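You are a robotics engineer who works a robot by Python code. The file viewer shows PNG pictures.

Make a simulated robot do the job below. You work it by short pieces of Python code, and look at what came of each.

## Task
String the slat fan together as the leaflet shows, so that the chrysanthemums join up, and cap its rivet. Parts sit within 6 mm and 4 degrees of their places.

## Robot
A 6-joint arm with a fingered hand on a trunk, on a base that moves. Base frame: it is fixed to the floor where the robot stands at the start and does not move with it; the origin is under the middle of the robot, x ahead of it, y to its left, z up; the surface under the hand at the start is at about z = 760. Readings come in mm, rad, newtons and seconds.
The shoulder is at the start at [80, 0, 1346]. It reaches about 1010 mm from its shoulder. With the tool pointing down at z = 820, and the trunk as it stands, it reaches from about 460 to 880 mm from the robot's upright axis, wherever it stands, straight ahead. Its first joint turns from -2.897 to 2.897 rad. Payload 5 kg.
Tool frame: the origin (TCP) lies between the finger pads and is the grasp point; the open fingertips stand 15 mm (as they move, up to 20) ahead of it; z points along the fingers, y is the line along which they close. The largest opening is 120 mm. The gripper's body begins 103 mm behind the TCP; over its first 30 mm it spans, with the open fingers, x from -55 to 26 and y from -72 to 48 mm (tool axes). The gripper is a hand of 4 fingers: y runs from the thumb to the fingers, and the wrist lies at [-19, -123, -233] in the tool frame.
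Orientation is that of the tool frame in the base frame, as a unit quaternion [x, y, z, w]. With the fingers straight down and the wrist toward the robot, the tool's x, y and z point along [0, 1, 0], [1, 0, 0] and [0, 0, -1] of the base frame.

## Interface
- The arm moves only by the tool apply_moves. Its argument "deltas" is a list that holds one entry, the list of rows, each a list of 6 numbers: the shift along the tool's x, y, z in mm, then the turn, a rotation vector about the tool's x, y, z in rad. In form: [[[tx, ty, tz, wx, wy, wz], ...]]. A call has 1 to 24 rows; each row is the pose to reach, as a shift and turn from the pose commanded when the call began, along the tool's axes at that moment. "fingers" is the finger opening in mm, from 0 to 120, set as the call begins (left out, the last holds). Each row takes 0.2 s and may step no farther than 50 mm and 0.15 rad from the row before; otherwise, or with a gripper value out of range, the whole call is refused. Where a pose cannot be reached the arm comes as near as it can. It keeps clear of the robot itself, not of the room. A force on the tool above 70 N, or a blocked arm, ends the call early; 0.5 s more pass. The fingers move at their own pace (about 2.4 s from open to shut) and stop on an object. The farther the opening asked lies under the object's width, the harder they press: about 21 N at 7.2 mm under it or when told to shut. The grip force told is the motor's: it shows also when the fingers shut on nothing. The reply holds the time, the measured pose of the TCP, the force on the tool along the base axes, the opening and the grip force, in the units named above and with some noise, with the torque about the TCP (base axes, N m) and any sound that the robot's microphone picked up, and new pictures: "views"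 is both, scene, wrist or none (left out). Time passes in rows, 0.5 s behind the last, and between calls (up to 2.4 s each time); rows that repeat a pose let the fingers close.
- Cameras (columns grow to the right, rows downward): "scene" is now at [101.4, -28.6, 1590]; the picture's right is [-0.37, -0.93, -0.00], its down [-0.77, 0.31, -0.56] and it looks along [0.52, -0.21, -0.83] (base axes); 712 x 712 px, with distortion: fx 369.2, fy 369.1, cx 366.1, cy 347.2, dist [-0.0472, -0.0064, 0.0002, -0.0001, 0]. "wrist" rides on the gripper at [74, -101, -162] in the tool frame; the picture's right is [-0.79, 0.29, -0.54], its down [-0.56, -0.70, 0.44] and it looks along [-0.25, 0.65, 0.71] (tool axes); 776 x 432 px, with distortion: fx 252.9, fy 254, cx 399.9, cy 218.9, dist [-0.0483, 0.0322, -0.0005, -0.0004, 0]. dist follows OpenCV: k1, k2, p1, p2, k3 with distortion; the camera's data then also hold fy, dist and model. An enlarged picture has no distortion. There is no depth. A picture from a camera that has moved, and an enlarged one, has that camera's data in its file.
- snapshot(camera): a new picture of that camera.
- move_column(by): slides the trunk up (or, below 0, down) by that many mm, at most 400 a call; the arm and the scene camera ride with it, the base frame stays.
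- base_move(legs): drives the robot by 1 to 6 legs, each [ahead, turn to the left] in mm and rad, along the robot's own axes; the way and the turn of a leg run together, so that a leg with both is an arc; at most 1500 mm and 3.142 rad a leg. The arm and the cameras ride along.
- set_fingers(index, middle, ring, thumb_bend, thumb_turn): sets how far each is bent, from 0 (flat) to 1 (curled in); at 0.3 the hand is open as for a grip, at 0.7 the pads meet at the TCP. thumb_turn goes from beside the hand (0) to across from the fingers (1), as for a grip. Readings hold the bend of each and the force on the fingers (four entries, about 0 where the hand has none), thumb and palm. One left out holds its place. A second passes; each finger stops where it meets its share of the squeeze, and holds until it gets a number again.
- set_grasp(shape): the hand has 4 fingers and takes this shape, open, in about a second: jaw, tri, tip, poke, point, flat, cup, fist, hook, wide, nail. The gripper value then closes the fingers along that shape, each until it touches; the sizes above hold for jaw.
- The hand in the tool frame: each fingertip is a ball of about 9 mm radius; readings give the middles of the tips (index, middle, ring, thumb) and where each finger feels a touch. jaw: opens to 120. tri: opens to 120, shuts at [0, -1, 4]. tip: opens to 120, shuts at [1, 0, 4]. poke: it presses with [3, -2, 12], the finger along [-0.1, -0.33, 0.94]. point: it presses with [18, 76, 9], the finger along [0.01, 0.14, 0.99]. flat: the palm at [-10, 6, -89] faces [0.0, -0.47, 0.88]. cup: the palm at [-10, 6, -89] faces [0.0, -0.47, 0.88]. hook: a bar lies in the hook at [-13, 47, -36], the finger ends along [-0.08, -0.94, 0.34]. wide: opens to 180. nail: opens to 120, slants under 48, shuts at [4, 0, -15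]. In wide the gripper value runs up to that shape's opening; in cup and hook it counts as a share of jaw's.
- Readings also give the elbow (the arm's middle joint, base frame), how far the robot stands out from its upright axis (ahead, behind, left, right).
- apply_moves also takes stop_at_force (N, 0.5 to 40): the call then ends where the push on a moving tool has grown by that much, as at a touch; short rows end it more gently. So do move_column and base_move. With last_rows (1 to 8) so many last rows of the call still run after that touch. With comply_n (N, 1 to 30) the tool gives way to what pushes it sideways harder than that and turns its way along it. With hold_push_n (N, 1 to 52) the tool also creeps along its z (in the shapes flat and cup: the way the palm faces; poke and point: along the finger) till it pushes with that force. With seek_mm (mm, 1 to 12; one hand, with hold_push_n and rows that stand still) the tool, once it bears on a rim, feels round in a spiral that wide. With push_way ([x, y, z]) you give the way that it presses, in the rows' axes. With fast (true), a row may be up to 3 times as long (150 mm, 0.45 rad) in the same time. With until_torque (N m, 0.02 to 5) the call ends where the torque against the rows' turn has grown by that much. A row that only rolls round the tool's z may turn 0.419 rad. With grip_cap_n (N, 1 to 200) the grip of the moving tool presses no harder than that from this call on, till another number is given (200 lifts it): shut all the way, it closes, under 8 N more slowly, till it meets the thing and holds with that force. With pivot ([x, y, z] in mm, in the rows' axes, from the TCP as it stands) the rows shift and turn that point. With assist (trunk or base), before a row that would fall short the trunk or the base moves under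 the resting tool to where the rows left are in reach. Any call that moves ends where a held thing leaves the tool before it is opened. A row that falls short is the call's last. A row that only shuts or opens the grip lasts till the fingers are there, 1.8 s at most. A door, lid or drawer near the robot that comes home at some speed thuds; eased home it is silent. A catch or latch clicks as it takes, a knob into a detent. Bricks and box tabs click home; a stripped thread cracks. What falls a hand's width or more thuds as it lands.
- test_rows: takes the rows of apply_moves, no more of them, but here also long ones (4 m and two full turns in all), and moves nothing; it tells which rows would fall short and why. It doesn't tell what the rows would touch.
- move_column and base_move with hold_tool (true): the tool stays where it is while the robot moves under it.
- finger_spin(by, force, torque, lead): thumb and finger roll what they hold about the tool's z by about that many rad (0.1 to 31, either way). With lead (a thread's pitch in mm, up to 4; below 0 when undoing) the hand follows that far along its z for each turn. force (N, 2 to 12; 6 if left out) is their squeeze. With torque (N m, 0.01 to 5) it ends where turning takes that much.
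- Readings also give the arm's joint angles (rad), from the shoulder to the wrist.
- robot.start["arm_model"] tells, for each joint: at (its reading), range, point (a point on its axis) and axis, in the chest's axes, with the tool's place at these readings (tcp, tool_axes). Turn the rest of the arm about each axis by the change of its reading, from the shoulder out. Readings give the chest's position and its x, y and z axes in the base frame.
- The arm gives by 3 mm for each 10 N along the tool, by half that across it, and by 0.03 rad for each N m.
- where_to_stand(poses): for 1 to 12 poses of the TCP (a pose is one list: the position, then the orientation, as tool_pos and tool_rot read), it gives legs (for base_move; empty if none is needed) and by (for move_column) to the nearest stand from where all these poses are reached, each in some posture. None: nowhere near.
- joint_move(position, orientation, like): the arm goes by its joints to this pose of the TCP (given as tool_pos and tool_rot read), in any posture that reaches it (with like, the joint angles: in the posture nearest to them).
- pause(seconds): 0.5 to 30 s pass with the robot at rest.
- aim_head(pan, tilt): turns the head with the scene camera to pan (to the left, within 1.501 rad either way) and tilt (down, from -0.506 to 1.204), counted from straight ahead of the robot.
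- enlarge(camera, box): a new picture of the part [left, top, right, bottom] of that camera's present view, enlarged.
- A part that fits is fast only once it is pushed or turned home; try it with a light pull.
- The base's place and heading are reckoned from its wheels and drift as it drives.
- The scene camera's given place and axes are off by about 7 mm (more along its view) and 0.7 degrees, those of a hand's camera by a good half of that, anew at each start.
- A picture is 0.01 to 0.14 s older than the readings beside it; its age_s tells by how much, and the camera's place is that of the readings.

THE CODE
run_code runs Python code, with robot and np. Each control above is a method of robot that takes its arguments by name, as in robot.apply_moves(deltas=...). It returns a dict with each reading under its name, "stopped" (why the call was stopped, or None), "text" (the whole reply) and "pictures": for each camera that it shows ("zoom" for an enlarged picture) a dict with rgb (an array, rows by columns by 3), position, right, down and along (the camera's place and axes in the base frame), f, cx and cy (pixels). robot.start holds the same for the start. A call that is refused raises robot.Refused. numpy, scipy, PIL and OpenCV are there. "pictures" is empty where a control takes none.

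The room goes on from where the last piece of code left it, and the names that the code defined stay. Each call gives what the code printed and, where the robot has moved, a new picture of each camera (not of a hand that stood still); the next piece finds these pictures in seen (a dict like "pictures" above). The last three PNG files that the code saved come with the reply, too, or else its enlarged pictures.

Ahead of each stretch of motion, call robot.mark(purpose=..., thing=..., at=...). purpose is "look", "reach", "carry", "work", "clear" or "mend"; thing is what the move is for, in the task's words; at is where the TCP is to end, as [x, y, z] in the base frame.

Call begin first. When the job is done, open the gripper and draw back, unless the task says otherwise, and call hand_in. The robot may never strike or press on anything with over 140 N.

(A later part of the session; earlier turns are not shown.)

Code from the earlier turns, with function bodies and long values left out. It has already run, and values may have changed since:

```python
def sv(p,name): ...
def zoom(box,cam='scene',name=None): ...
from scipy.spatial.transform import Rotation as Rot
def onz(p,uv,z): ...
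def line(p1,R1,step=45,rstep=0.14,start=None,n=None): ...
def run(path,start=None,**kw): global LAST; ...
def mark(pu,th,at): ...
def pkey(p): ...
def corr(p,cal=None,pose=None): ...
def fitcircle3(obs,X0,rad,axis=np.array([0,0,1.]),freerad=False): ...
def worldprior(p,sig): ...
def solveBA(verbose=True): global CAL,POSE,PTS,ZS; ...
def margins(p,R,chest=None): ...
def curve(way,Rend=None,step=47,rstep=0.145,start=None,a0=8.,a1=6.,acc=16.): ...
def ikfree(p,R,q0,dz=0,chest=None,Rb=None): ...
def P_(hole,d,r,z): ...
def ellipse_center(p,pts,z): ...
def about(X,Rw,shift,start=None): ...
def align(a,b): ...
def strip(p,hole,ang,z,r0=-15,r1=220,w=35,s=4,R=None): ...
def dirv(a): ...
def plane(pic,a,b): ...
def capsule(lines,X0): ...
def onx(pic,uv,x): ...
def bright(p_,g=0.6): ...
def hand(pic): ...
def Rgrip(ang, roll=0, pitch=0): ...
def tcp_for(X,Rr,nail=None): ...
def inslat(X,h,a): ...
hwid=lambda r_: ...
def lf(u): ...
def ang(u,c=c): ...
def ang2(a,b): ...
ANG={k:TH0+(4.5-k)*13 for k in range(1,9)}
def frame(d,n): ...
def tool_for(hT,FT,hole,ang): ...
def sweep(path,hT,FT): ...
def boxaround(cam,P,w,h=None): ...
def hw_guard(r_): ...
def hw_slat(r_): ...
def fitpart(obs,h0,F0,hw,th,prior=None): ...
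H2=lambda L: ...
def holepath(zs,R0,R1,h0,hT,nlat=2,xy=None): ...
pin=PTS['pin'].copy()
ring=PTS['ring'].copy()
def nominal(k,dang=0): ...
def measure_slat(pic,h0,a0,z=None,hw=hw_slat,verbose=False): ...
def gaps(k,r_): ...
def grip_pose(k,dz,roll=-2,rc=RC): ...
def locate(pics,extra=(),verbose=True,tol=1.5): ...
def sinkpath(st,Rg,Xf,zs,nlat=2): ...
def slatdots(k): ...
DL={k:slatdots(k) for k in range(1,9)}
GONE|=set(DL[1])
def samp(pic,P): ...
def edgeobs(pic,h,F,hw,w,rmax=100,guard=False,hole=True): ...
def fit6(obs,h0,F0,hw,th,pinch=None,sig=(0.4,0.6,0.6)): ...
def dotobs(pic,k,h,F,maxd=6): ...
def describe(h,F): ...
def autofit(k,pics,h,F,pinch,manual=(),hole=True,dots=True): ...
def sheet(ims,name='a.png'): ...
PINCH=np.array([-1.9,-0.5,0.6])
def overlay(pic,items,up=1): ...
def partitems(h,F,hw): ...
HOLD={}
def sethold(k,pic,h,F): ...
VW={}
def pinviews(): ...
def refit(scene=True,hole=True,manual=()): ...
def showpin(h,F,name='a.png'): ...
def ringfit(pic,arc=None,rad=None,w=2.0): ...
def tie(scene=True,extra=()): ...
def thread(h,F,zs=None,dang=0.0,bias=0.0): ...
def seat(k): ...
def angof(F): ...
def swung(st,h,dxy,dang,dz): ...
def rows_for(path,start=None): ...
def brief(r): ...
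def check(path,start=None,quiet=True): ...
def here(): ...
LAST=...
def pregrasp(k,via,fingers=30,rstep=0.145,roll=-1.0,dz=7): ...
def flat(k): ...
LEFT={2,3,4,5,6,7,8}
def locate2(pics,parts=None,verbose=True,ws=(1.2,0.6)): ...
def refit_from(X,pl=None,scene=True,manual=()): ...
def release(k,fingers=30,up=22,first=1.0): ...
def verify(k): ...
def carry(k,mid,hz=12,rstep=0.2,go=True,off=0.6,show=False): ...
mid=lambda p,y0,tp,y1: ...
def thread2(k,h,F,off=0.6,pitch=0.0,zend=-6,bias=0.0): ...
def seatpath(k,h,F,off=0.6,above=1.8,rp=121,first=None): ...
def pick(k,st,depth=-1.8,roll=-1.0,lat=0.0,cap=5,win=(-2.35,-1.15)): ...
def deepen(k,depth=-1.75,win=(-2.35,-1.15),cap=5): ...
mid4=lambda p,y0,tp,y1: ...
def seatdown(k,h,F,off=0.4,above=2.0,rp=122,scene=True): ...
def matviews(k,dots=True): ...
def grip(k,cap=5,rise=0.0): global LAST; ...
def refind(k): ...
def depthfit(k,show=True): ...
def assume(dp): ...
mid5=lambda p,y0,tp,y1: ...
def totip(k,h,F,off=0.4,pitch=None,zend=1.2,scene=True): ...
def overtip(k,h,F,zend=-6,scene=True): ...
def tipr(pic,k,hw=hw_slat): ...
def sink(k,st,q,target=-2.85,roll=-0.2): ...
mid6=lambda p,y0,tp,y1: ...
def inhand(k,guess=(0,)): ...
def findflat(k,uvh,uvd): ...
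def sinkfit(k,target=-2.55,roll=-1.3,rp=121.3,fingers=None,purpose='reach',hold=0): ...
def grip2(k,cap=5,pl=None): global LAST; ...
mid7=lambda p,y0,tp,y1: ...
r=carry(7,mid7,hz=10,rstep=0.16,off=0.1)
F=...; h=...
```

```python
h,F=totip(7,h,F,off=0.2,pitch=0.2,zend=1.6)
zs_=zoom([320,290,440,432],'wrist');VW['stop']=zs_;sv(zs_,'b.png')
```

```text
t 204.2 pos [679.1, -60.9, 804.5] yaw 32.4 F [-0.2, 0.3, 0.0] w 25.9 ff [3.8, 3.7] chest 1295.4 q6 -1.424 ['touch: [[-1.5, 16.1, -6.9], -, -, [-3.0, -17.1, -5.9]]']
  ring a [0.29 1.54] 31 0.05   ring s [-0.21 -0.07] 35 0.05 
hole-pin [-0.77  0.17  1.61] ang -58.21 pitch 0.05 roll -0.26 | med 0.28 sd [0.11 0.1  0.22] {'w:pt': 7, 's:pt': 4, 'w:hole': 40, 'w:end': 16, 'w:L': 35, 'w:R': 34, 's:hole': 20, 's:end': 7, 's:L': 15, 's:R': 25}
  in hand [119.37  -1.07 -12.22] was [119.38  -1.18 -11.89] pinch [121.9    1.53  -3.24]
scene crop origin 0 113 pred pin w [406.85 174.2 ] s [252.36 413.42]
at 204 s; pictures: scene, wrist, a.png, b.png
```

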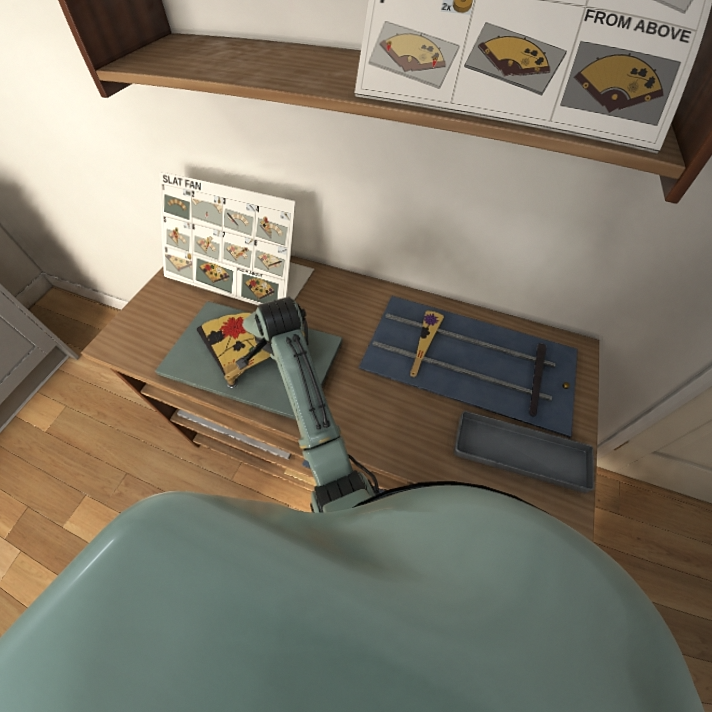

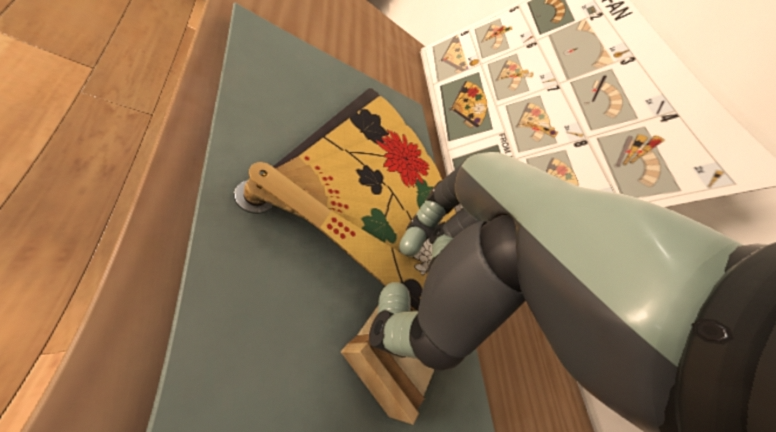

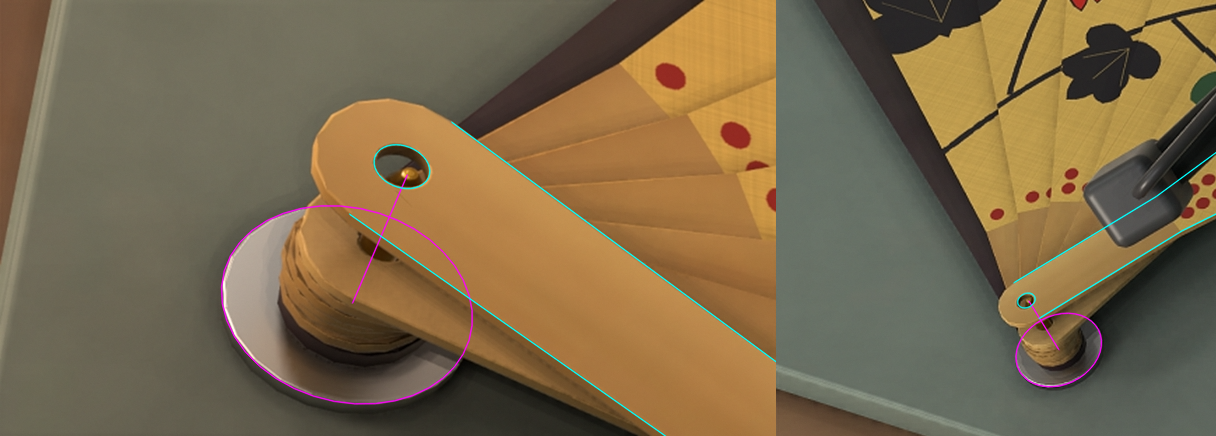

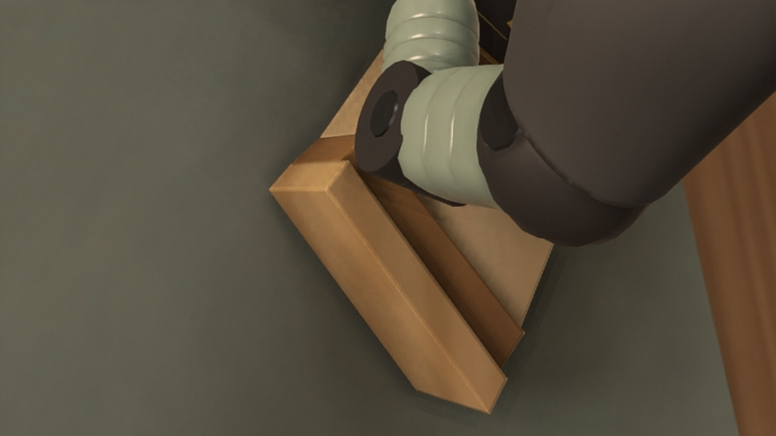

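```python
pp=corr(VW['stop'])
for nm,uv,z_ in (('stop in-left',(347,160),803),('stop in-right',(328,191),803),('stop out-left',(506,378),803),('stop out-right',(490,413),803),('step9 out-left',(524,333),797.2),('stop base in-right',(270,189),773.9)):
    X=onz(pp,uv,z_);d=X-ring;print(nm,'r %.1f ang %.1f'%(np.hypot(*d[:2]),np.degrees(np.arctan2(d[1],d[0]))),'in slat8',inslat(X,*(nominal(8)[0],ANG[8])),'in guard9',inslat(X,*(nominal(9)[0],ANG[9])))
h,F=overtip(7,h,F,zend=-5.5)
```

```text
stop in-left r 125.4 ang -83.7 in slat8 [122.46 -26.8    5.26] in guard9 [124.89 -10.81   2.26]
stop in-right r 127.2 ang -86.8 in slat8 [122.55 -33.94   5.26] in guard9 [125.9  -17.88   2.26]
stop out-left r 185.0 ang -82.5 in slat8 [181.47 -35.77   5.26] in guard9 [184.56 -12.1    2.26]
stop out-right r 185.8 ang -84.7 in slat8 [180.82 -42.91   5.26] in guard9 [184.84 -19.26   2.26]
step9 out-left r 188.0 ang -78.7 in slat8 [186.46 -24.15  -0.54] in guard9 [188.02   0.07  -3.54]
stop base in-right r 127.2 ang -86.5 in slat8 [122.74 -33.24 -23.84] in guard9 [126.   -17.15 -26.84]
t 205.5 pos [680.7, -62.5, 797.7] yaw 32.4 F [0.5, 0.4, -0.3] w 25.9 ff [3.9, 3.7] chest 1295.4 q6 -1.405 ['touch: [[-0.9, 16.9, -7.0], -, -, [-2.1, -18.2, -6.2]]']
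  ring a [0.98 0.49] 31 0.05   ring s [-0.18 -0.09] 35 0.05 
hole-pin [ 0.68 -0.23 -0.53] ang -57.85 pitch -2.86 roll -0.35 | med 0.18 sd [0.17 0.13 0.31] {'w:pt': 7, 's:pt': 2, 'w:end': 12, 'w:L': 34, 'w:R': 32, 's:end': 7, 's:L': 11, 's:R': 22}
  in hand [118.52  -1.7  -18.21] was [119.37  -1.07 -12.22] pinch [121.84   1.42  -3.02]
scene crop origin 0 113 pred pin w [414.42 173.14] s [252.48 413.43]
at 206 s; pictures: scene, wrist, a.png
```

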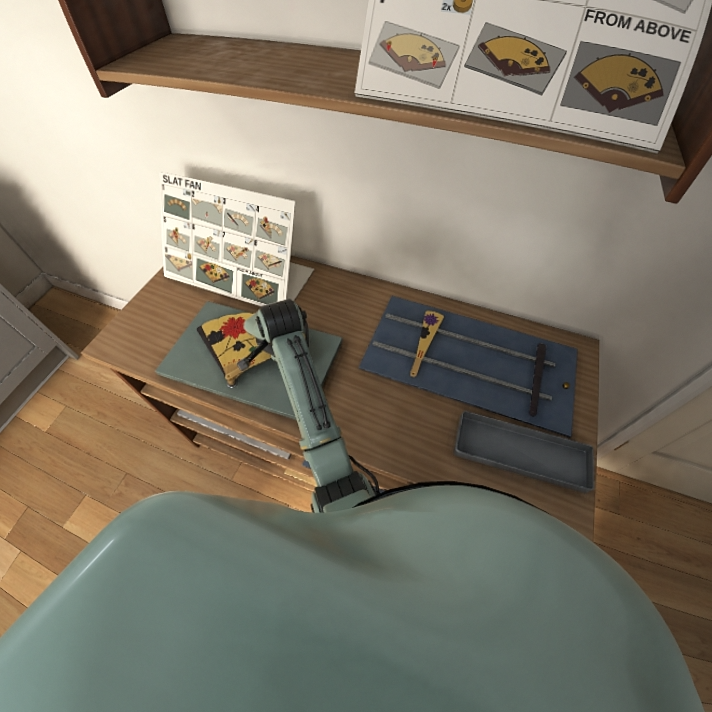

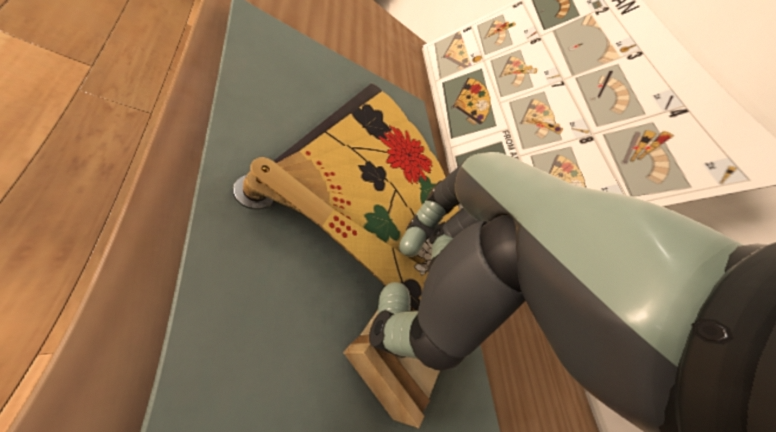

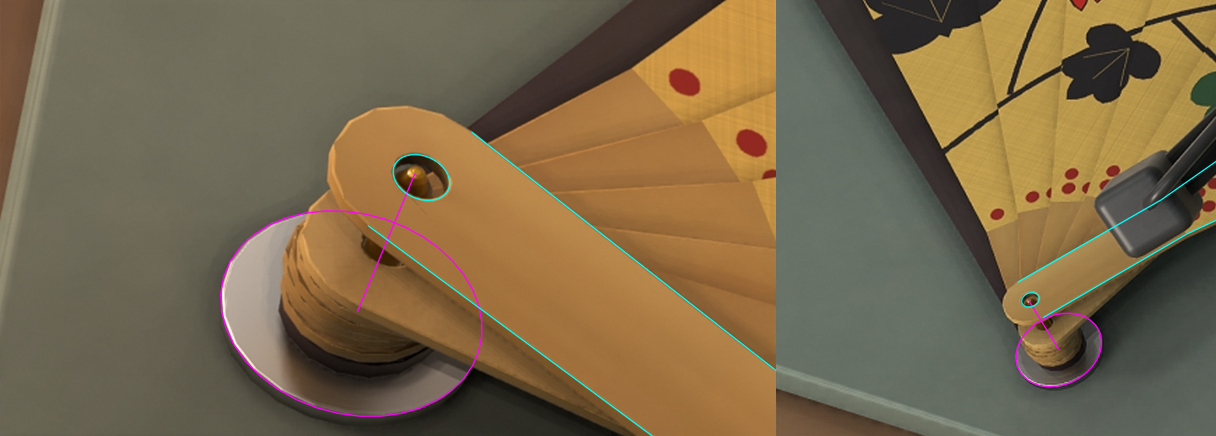

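```python
sethold(7,VW['a'],h,F);st=hand(VW['a']);p,R=st;hT=R.T@(h-p);a=np.degrees(np.arctan2(F[1,0],F[0,0]))
Pn=h+122*F[:,0];dxy=(pin-h)[:2];D=Pn[2]-(seat(7)+2.4);print(D)
path=[]
for t,dz,dp in ((1,0.2,0),(1,-0.5,0.7),(1,-D*0.6,1.2),(1,-D,1.5)):
    Rr=Rot.from_rotvec(np.radians(-dp)*dirv(a+90)).as_matrix()
    q=(Pn+Rr@(p-Pn)+np.r_[t*dxy,dz],Rr@R);hh=q[0]+q[1]@hT
    path.append(swung(q,hh,(pin-hh)[:2],-0.3*min(1,dp/1.2),0));print((path[-1][0]+path[-1][1]@hT)-pin)
mark('carry','slat 7',path[-1][0]);run(path,start=st,stop_at_force=1.5)
pinviews();tie();h,F=refit(hole=False);showpin(h,F);print('seat',seat(7)-pin[2],'pinch above seat',h[2]+122*F[2,0]-seat(7))
```

```text
3.2867320950374506
[ 0.    0.   -0.33]
[ 0.    0.   -2.52]
[ 0.    0.   -5.05]
[ 0.    0.   -7.01]
t 206.7 pos [678.6, -62.2, 795.3] yaw 31.9 F [0.0, 0.7, -0.1] w 24.0 ff [0.2, 0.0] chest 1295.4 q6 -1.396 []
  ring a [0.88 0.  ] 31 0.04   ring s [-0.06 -0.04] 35 0.06 
hole-pin [ -0.61  -1.36 -11.2 ] ang -57.91 pitch 0.58 roll -0.01 | med 0.97 sd [0.24 0.16 0.44] {'w:pt': 7, 's:pt': 7, 'w:end': 13, 'w:L': 18, 'w:R': 30, 's:end': 7, 's:L': 5, 's:R': 23}
  in hand [117.62  -2.76 -12.32] was [118.52  -1.7  -18.21] pinch [120.21   1.98  -1.62]
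scene crop origin 0 113 pred pin w [423.34 177.6 ] s [252.77 413.45]
seat -12.294960873868604 pinch above seat 2.335222925208086
at 207 s; pictures: scene, wrist, a.png
```

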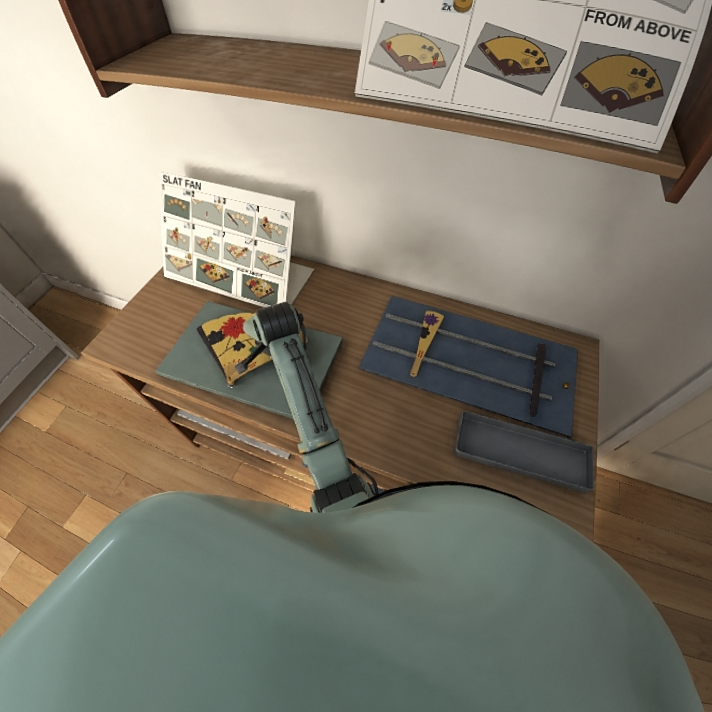

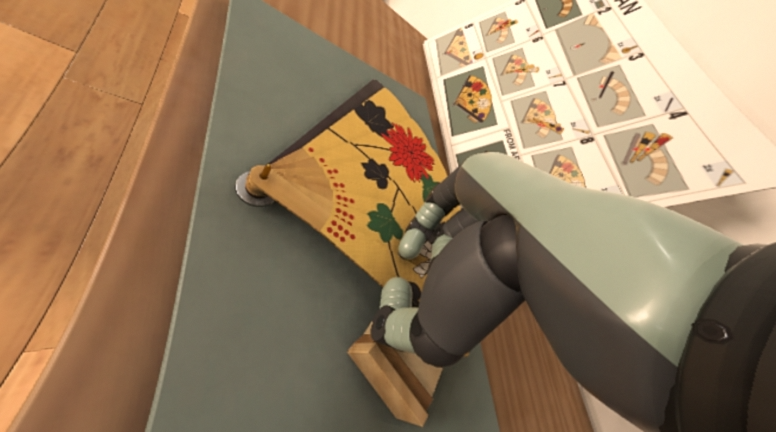

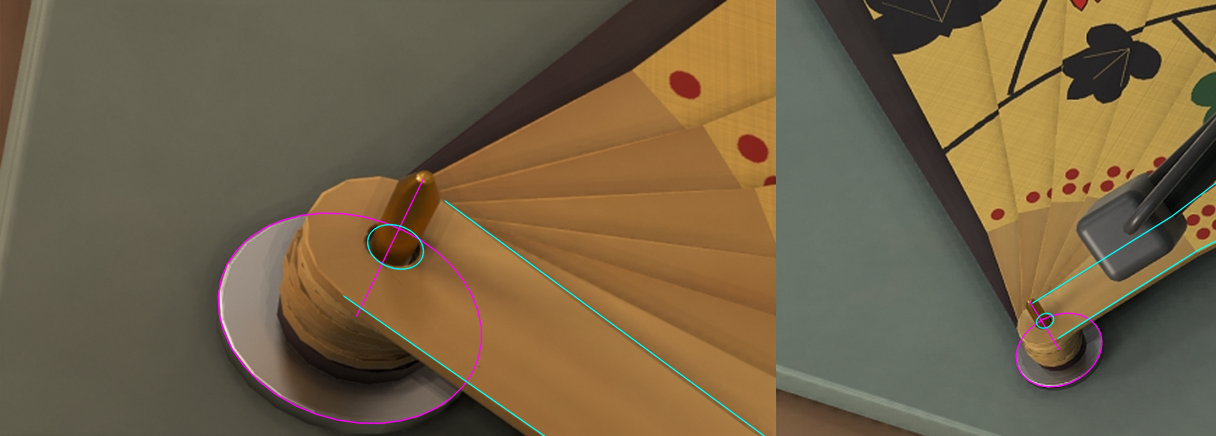

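```python
z0=zoom([300,190,480,340],'wrist');sv({'rgb':overlay(z0,partitems(*nominal(7),hw_slat))},'c.png')
release(7,fingers=31,first=2.0,up=24);verify(7)
```

```text
t 211.1 pos [680.3, -63.2, 819.2] yaw 31.9 F [-0.7, -0.5, 0.0] w 31.7 ff [0.0, 0.0] chest 1295.4 q6 -1.459 []
  ring a [ 1.25 -0.07] 32 0.05   ring s [ 0.   -0.09] 33 0.04 
hole-pin [  0.18  -0.26 -11.94] ang -58.41 pitch 1.54 roll -0.72 | med 0.31 sd [0.57 0.59 1.32] {'w:end': 7, 'w:L': 4, 'w:R': 2, 's:end': 6, 's:L': 4, 's:R': 3}
  nominal z -12.294960873868604 ang -58.35
at 211 s; pictures: scene, wrist, c.png, a.png, b.png
```

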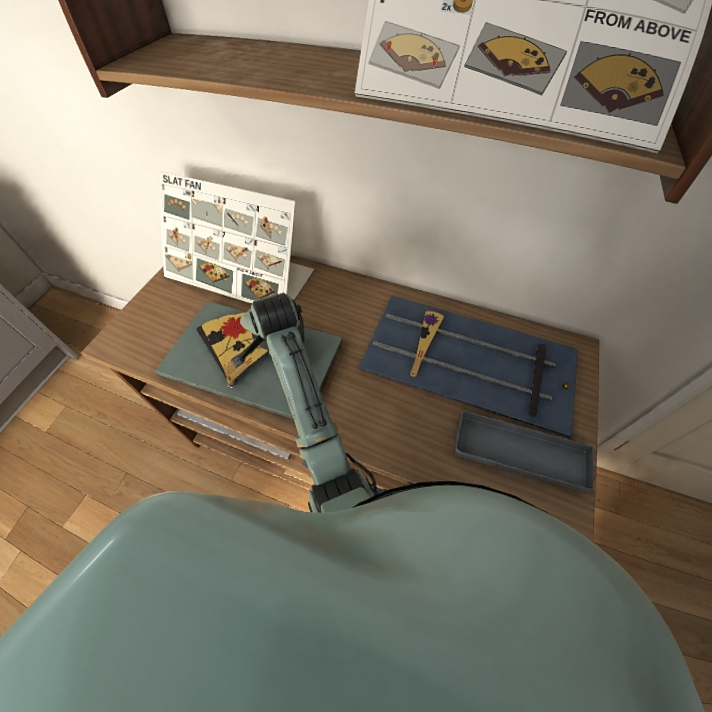

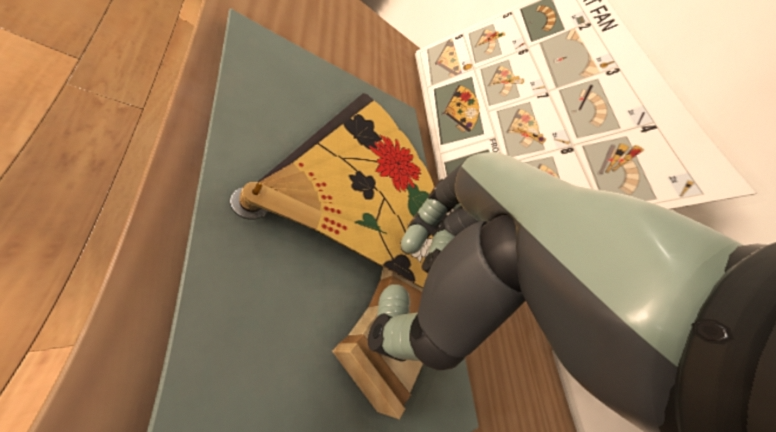

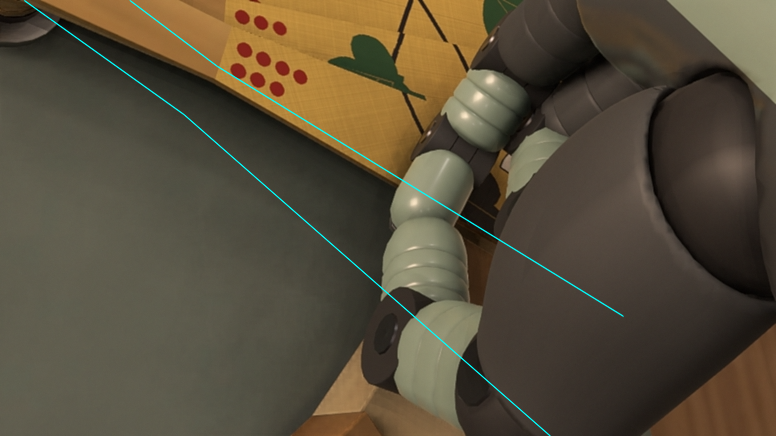

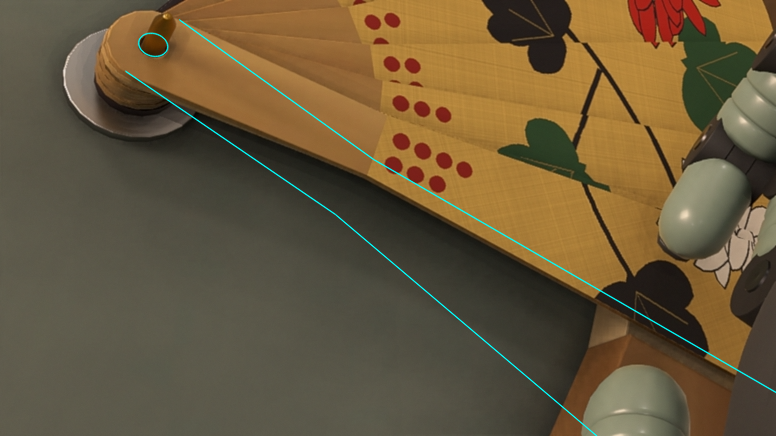

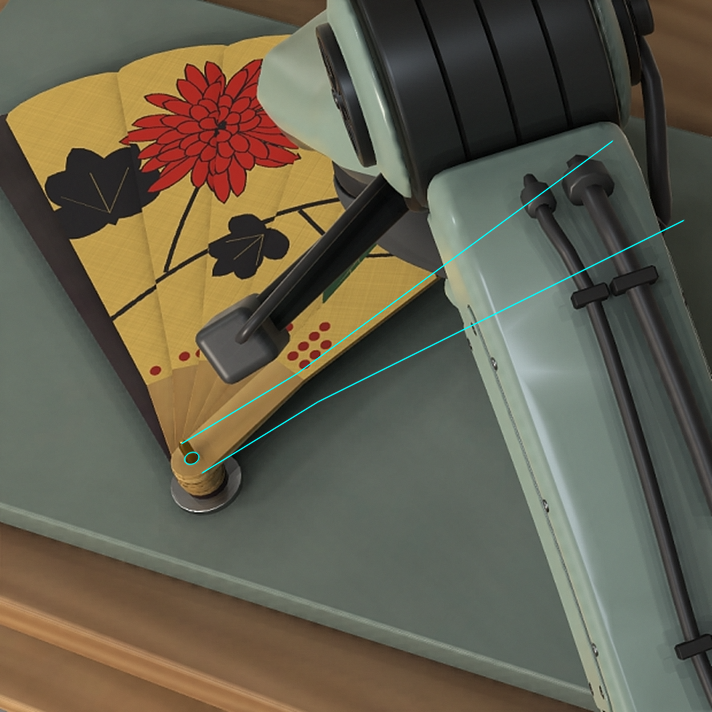

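```python
VW['h']=zoom([290,170,450,290],'wrist');VW['f']=zoom([360,200,470,310],'wrist')
def angfit(k,pics,a0,z=None):
    h,F=nominal(k,a0-ANG[k])
    if z is not None: h[2]=z
    best=[]
    for da in np.arange(-4,4.1,1):
        F1=frame(dirv(a0+da),np.array([0,0,1.]));ob=[o for pp in pics for o in dotobs(pp,k,h,F1,maxd=1.5)]
        if len(ob)>len(best): best=ob
    A=[]
    for pp,L_,uv in best:
        X=onz(corr(pp),uv[0],h[2])-h;A.append(np.degrees(np.arctan2(X[1],X[0])-np.arctan2(L_[1],L_[0])))
    return np.array(A)
print(7,angfit(7,[VW['b']],-45));print(5,angfit(5,[VW['b']],-32));print(4,angfit(4,[VW['b']],-19))
it=partitems(*nominal(6),hw_slat)
sheet([VW['h']['rgb'],overlay(VW['h'],it)]);sheet([VW['f']['rgb'],overlay(VW['f'],it)],'b.png')
```

```text
7 [-44.3  -44.39 -44.27 -44.33 -44.26 -44.33 -44.27]
5 [-31.58 -31.53 -31.48]
4 [-24.02 -23.24]
at 211 s; pictures: a.png, b.png
```

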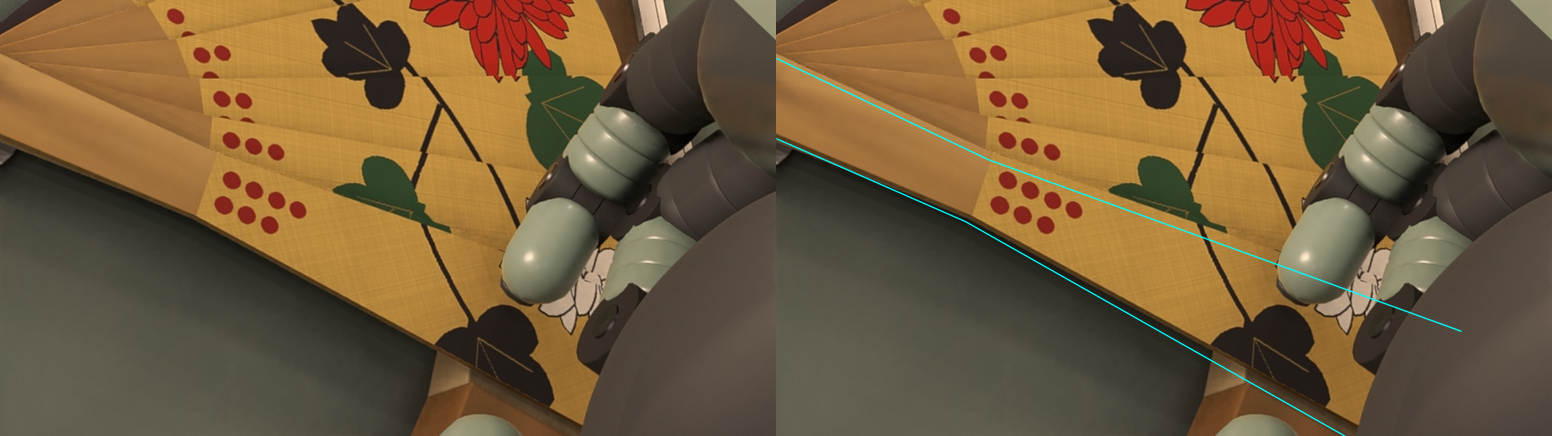

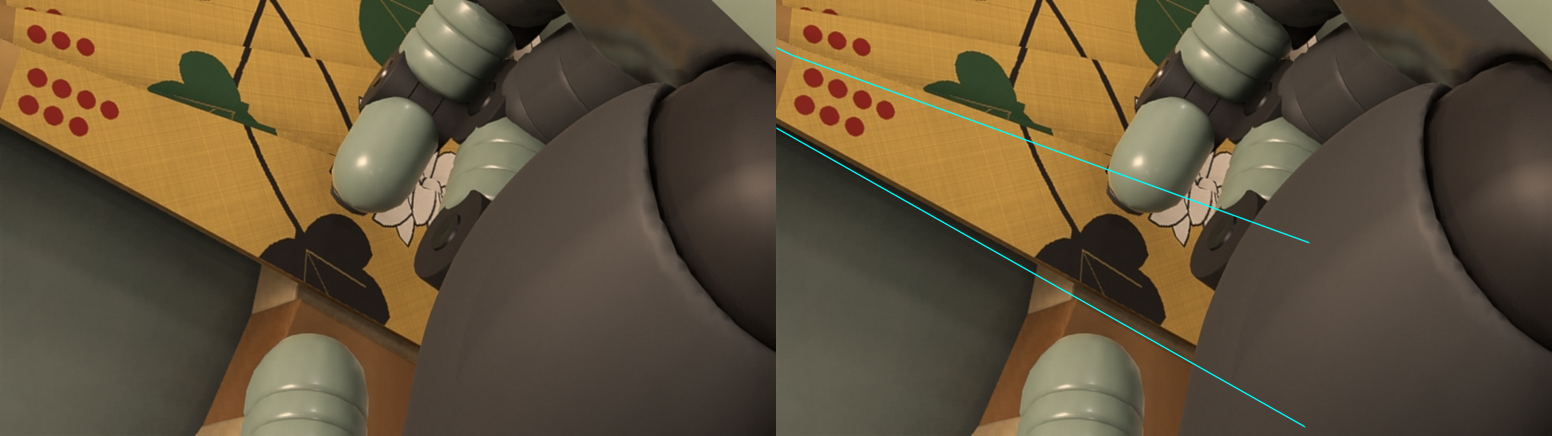

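```python
A7=-44.3;st=here();p,R=st
def nailpose(ang,r,lat,z,roll,pitch=0):
    Rg=Rgrip(ang,roll,pitch);X=np.r_[(pin+r*dirv(ang)+lat*dirv(ang+90))[:2],z];return X-Rg@PINCH,Rg
ROLL=-2.5;zi=seat(7)-2.25+19*np.tan(np.radians(-ROLL))
tp,Rg=nailpose(A7,104,0,zi+3.5,ROLL)
path=line(tp,Rg,step=14,rstep=0.1,start=st)
path=[(q[0]+[0,0,5*np.sin(np.pi*(i+1)/len(path))],q[1]) for i,q in enumerate(path)]+[nailpose(A7,104,0,zi+d,ROLL) for d in (1.2,0)]
check(path);print([np.round(q[0],1) for q in path])
mark('mend','slat 7',path[-1][0]);run(path,start=st,stop_at_force=2.5)
HOLD['k']=7
def lieviews(k,ang):
    VW['a']=zoom(boxaround('wrist',pin+[0,0,-8],125,70),'wrist');VW['b']=zoom(boxaround('wrist',pin+55*dirv(ang)+[0,0,-10],190,125),'wrist');VW['f']=zoom([345,215,475,335],'wrist');VW['s']=zoom(boxaround('scene',pin+35*dirv(ang)+[0,0,-5],90));tie()
    h,F=autofit(k,[VW['a'],VW['b'],VW['f']],*nominal(k,ang-ANG[k]),None,hole=False);p,R=hand(VW['a']);q=F.T@(p+R@PINCH-h);print('  pinch by fit',q,'by map',inslat(p+R@PINCH,nominal(k)[0],ang),'roll',np.degrees(np.arcsin(R[2,1])))
    sheet([overlay(VW['b'],partitems(h,F,hw_slat)),overlay(VW['f'],partitems(h,F,hw_slat))]);return h,F
h,F=lieviews(7,A7)
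```

```text
7 rows; min margins [162.49   0.53 925.23] [6 1 0]
[array([679.5, -58.9, 820.3]), array([682. , -50.9, 816.2]), array([684.5, -42.9, 810.2]), array([686.5, -36.5, 803.6]), array([687.5, -33.4, 798.3]), array([687.5, -33.4, 796. ]), array([687.5, -33.4, 794.8])]
t 213.4 pos [688.5, -33.0, 794.3] yaw 45.8 F [0.4, -0.3, -0.7] w 31.7 ff [0.1, 0.0] chest 1295.4 q6 -1.438 []
  ring a [-0.49  1.68] 28 0.05   ring s [-0.12 -0.06] 35 0.05 
hole-pin [ -0.43  -0.9  -11.11] ang -43.88 pitch -0.16 roll -0.32 | med 0.18 sd [0.14 0.16 0.34] {'w:pt': 14, 'w:end': 17, 'w:L': 42, 'w:R': 48}
  pinch by fit [103.97   0.8   -2.41] by map [104.24   0.58  -1.51] roll -2.4836604785871814
at 213 s; pictures: scene, wrist, a.png
```

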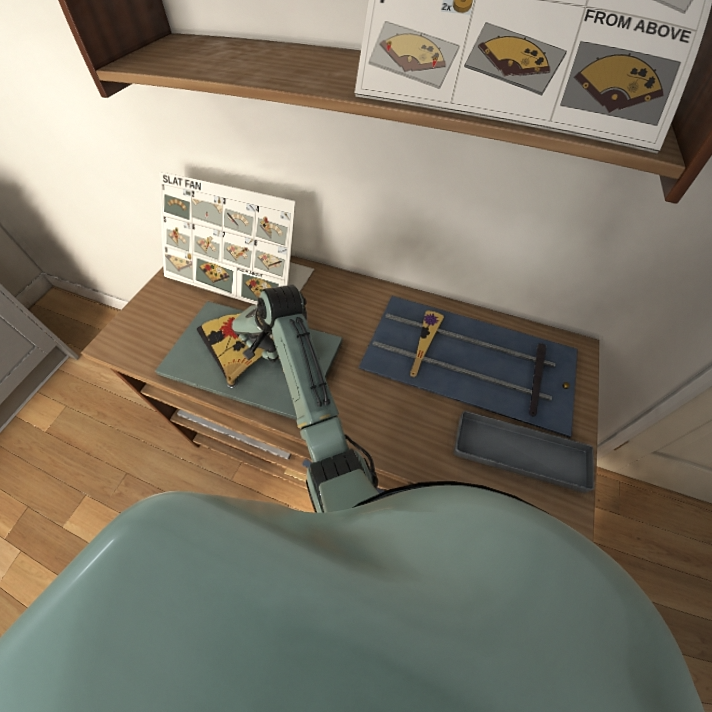

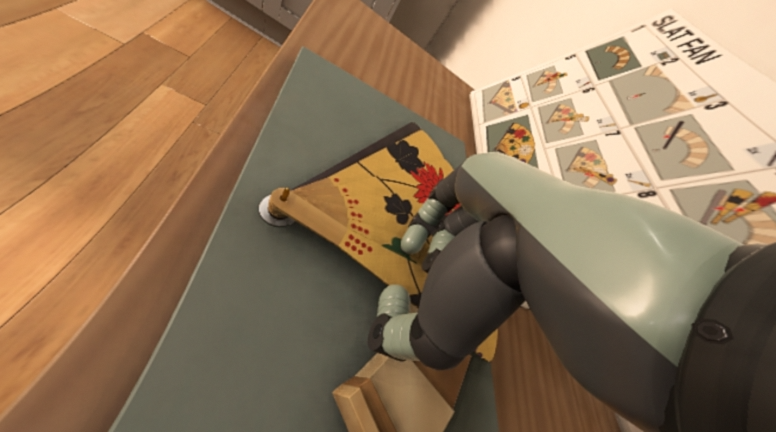

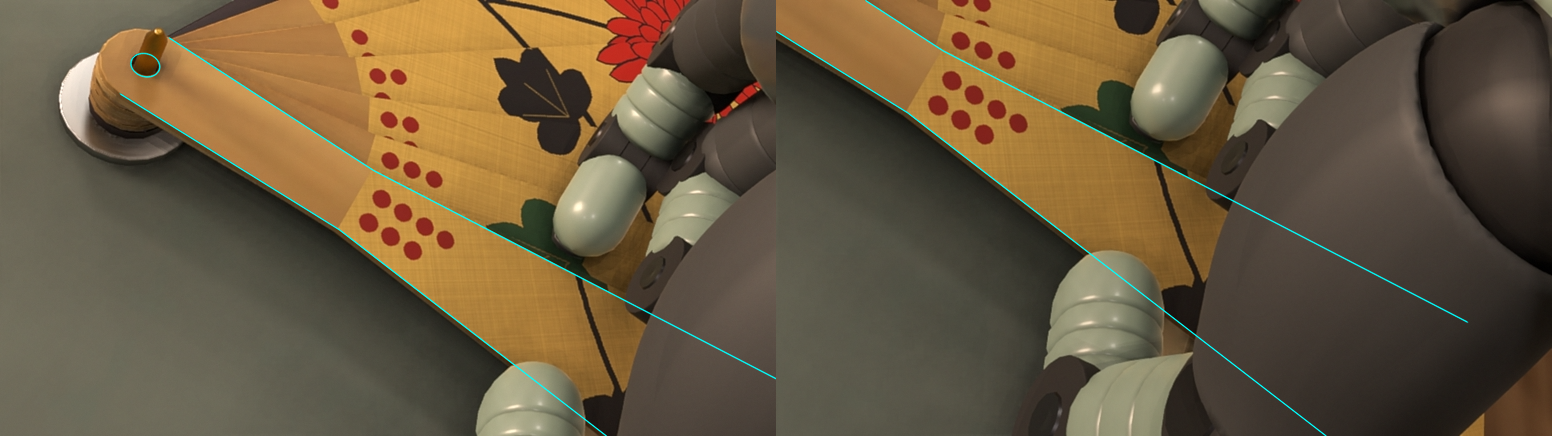

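```python
st=hand(VW['a'])
path=[swung(st,pin,(0,0),-d,0) for d in (1.1,2.1,2.9,3.5,3.9,4.25,4.6)]
mark('mend','slats 6 and 7',path[-1][0]);run(path,start=st,stop_at_force=1.8)
VW['b']=zoom(boxaround('wrist',pin+55*dirv(-47)+[0,0,-10],190,125),'wrist');A=angfit(7,[VW['b']],-47);print(A)
h,F=lieviews(7,np.median(A));print(5,angfit(5,[VW['b']],-32));sv(VW['f'],'b.png')
```

```text
t 215.0 pos [683.7, -38.4, 792.4] yaw 41.3 F [0.6, 0.7, 0.9] w 32.2 ff [0.0, 0.1] chest 1295.4 q6 -1.431 []
[-44.4  -44.55 -44.49 -44.57 -44.55 -44.66 -44.67]
  ring a [0.78 0.7 ] 29 0.05   ring s [-0.21 -0.08] 35 0.05 
hole-pin [ -0.04  -0.63 -12.01] ang -44.11 pitch 0.77 roll -0.35 | med 0.58 sd [0.18 0.2  0.4 ] {'w:pt': 14, 'w:end': 16, 'w:L': 37, 'w:R': 50}
  pinch by fit [103.94  -7.83  -3.61] by map [104.41  -7.55  -1.87] roll -2.363510613813538
5 [-31.15 -31.1  -31.02]
at 216 s; pictures: scene, wrist, a.png, b.png
```

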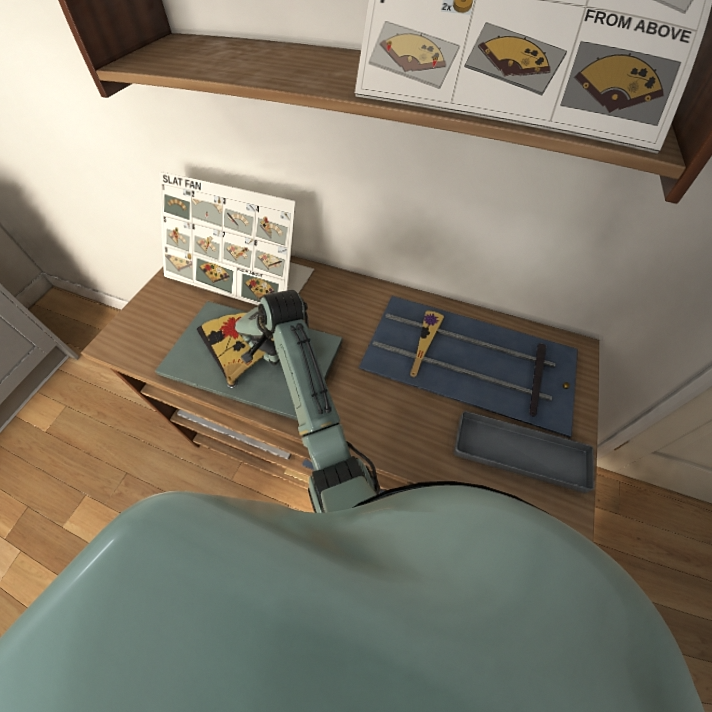

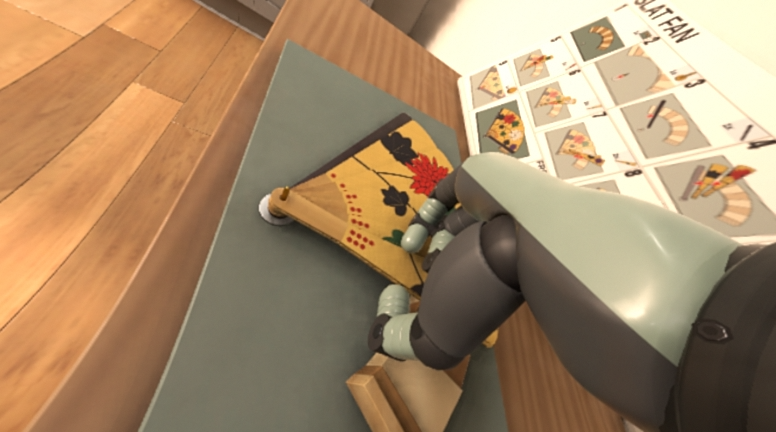

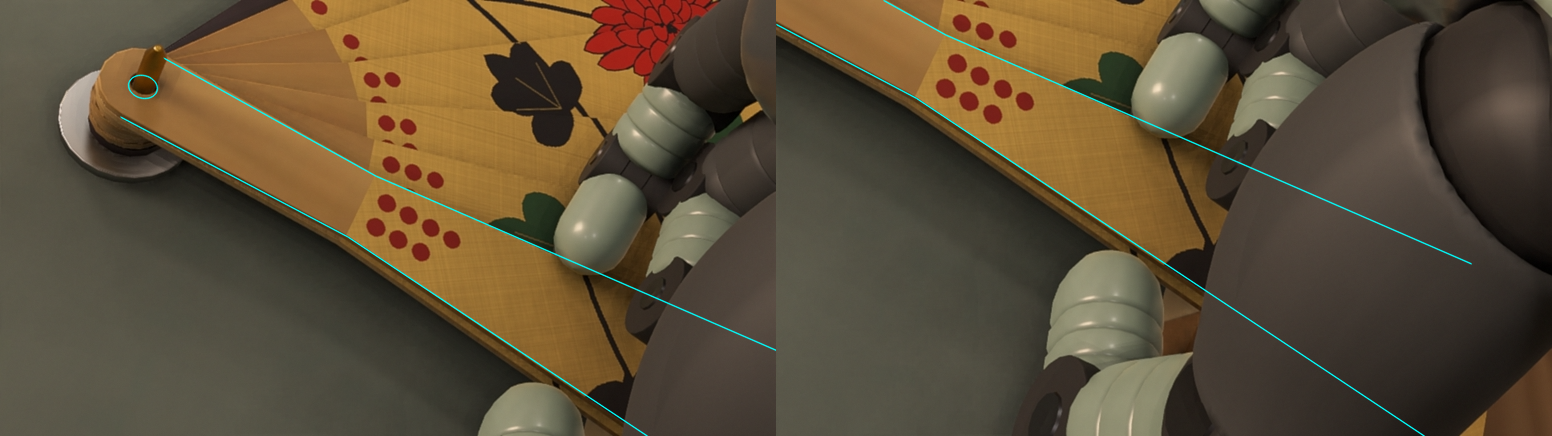

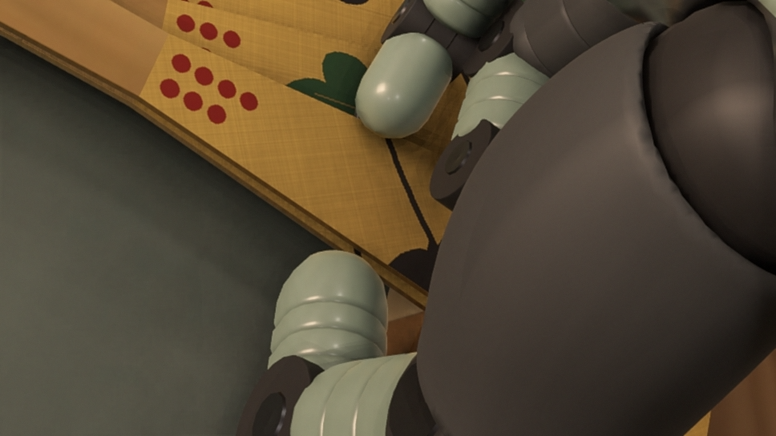

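```python
st=hand(VW['a'])
path=[swung(st,pin,(0,0),d,z) for d,z in ((1.6,0),(2.9,0.4),(2.9,1.6),(1.9,1.6),(1.2,1.6),(0.6,1.6),(0,1.6),(-0.7,1.6),(-1.8,1.6),(-3.3,1.6),(-5,1.6),(-6.6,1.6),(-8,1.6),(-9,1.6))]
mark('mend','slat 7',path[-1][0]);run(path,start=st,stop_at_force=1.8)
VW['b']=zoom(boxaround('wrist',pin+55*dirv(-53)+[0,0,-10],190,125),'wrist');VW['f']=zoom([345,215,475,335],'wrist')
for a0 in (-46,-54): print(angfit(7,[VW['b']],a0))
sheet([VW['b']['rgb'],VW['f']['rgb']])
```

```text
t 217.8 pos [683.5, -38.9, 795.5] yaw 41.0 F [1.1, -0.3, 2.5] w 31.9 ff [0.0, 0.0] chest 1295.4 q6 -1.436 ["stopped in row 9: the force on the tool changed by as much as was asked; the commanded pose now lies on the row's line, as far along as the tool got"]
[-45.09 -45.19 -45.12 -45.17 -45.12 -45.21 -45.17]
[-52.08 -51.44 -50.91]
at 218 s; pictures: scene, wrist, a.png
```

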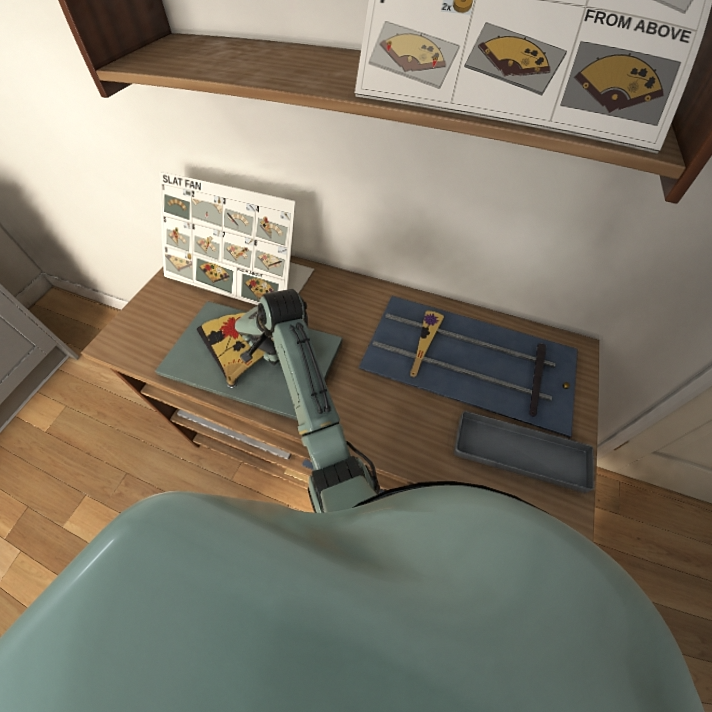

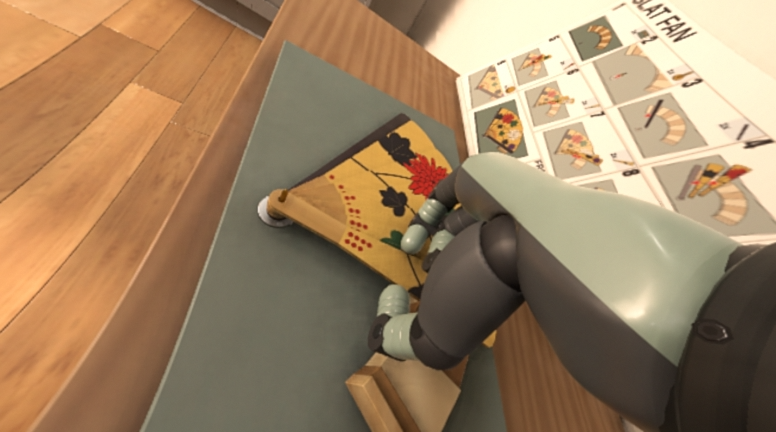

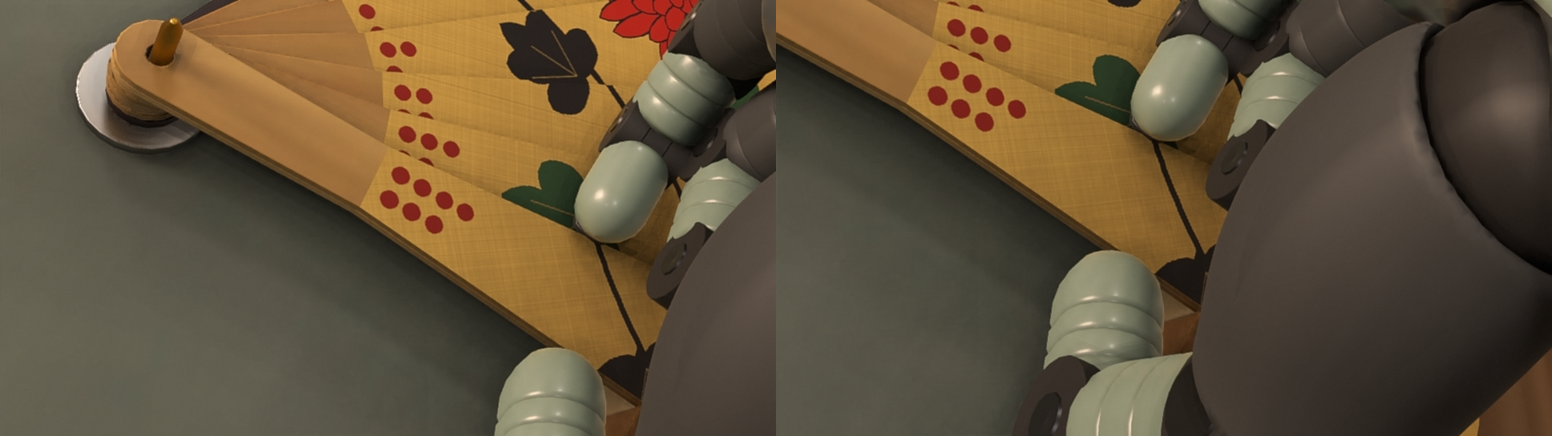

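```python
print(LAST['text'][:1500])
h,F=lieviews(7,-45.2)
z1=zoom([385,255,445,325],'wrist');z2=zoom([460,300,530,380],'wrist');sheet([z1['rgb'],z2['rgb']],'b.png')
```

```text
time: 217.8
tool_pos: [683.5, -38.9, 795.5]
tool_rot: [0.415, 0.91, -0.019, -0.007]
wrist_force: [1.1, -0.3, 2.5]
wrist_torque: [0.06, -0.07, -0.05]
gripper_width: 31.9
gripper_force: 0.1
shape: nail
bend: [0.71, 0.93, 0.95, 0.48, 1.0]
finger forces: [0.0, 0.1, 0.0, 0.0, 0.0, 0.1]
fingertips: [[3.4, 25.2, -15.2], [-11.4, -4.0, -56.0], [-32.7, -8.4, -64.9], [3.1, -25.5, -17.4]]
joint angles: [-0.988, 0.38, 0.0, 1.602, 0.265, -1.436, -0.44]
elbow: [290.6, -203.4, 933.5]
joints allow a turn about the tool's z of: [2.618, -1.571]
trunk travel left (down, up): [-575.0, 265.0]
robot x, y, heading: [51.0, -194.4, -0.752]
stands out: [421.0, 296.0, 622.0, 338.0]
chest position: [51.3, -193.9, 1295.4]
chest axes: [[0.7326, -0.6807, 0.0], [0.6807, 0.7326, -0.0002], [0.0001, 0.0001, 1.0]]
head pan, tilt: [0.618, 0.97]
stopped in row 9: the force on the tool changed by as much as was asked; the commanded pose now lies on the row's line, as far along as the tool got
  ring a [0.62 0.34] 28 0.05   ring s [-0.22 -0.04] 35 0.05 
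hole-pin [ -0.44  -0.31 -12.68] ang -45.24 pitch 0.30 roll -0.62 | med 0.17 sd [0.15 0.17 0.36] {'w:pt': 14, 'w:end': 18, 'w:L': 48, 'w:R': 52}
  pinch by fit [104.64  -4.99  -1.03] by map [104.52  -5.63  -0.81] roll -2.4773923584142303
at 218 s; pictures: a.png, b.png
```

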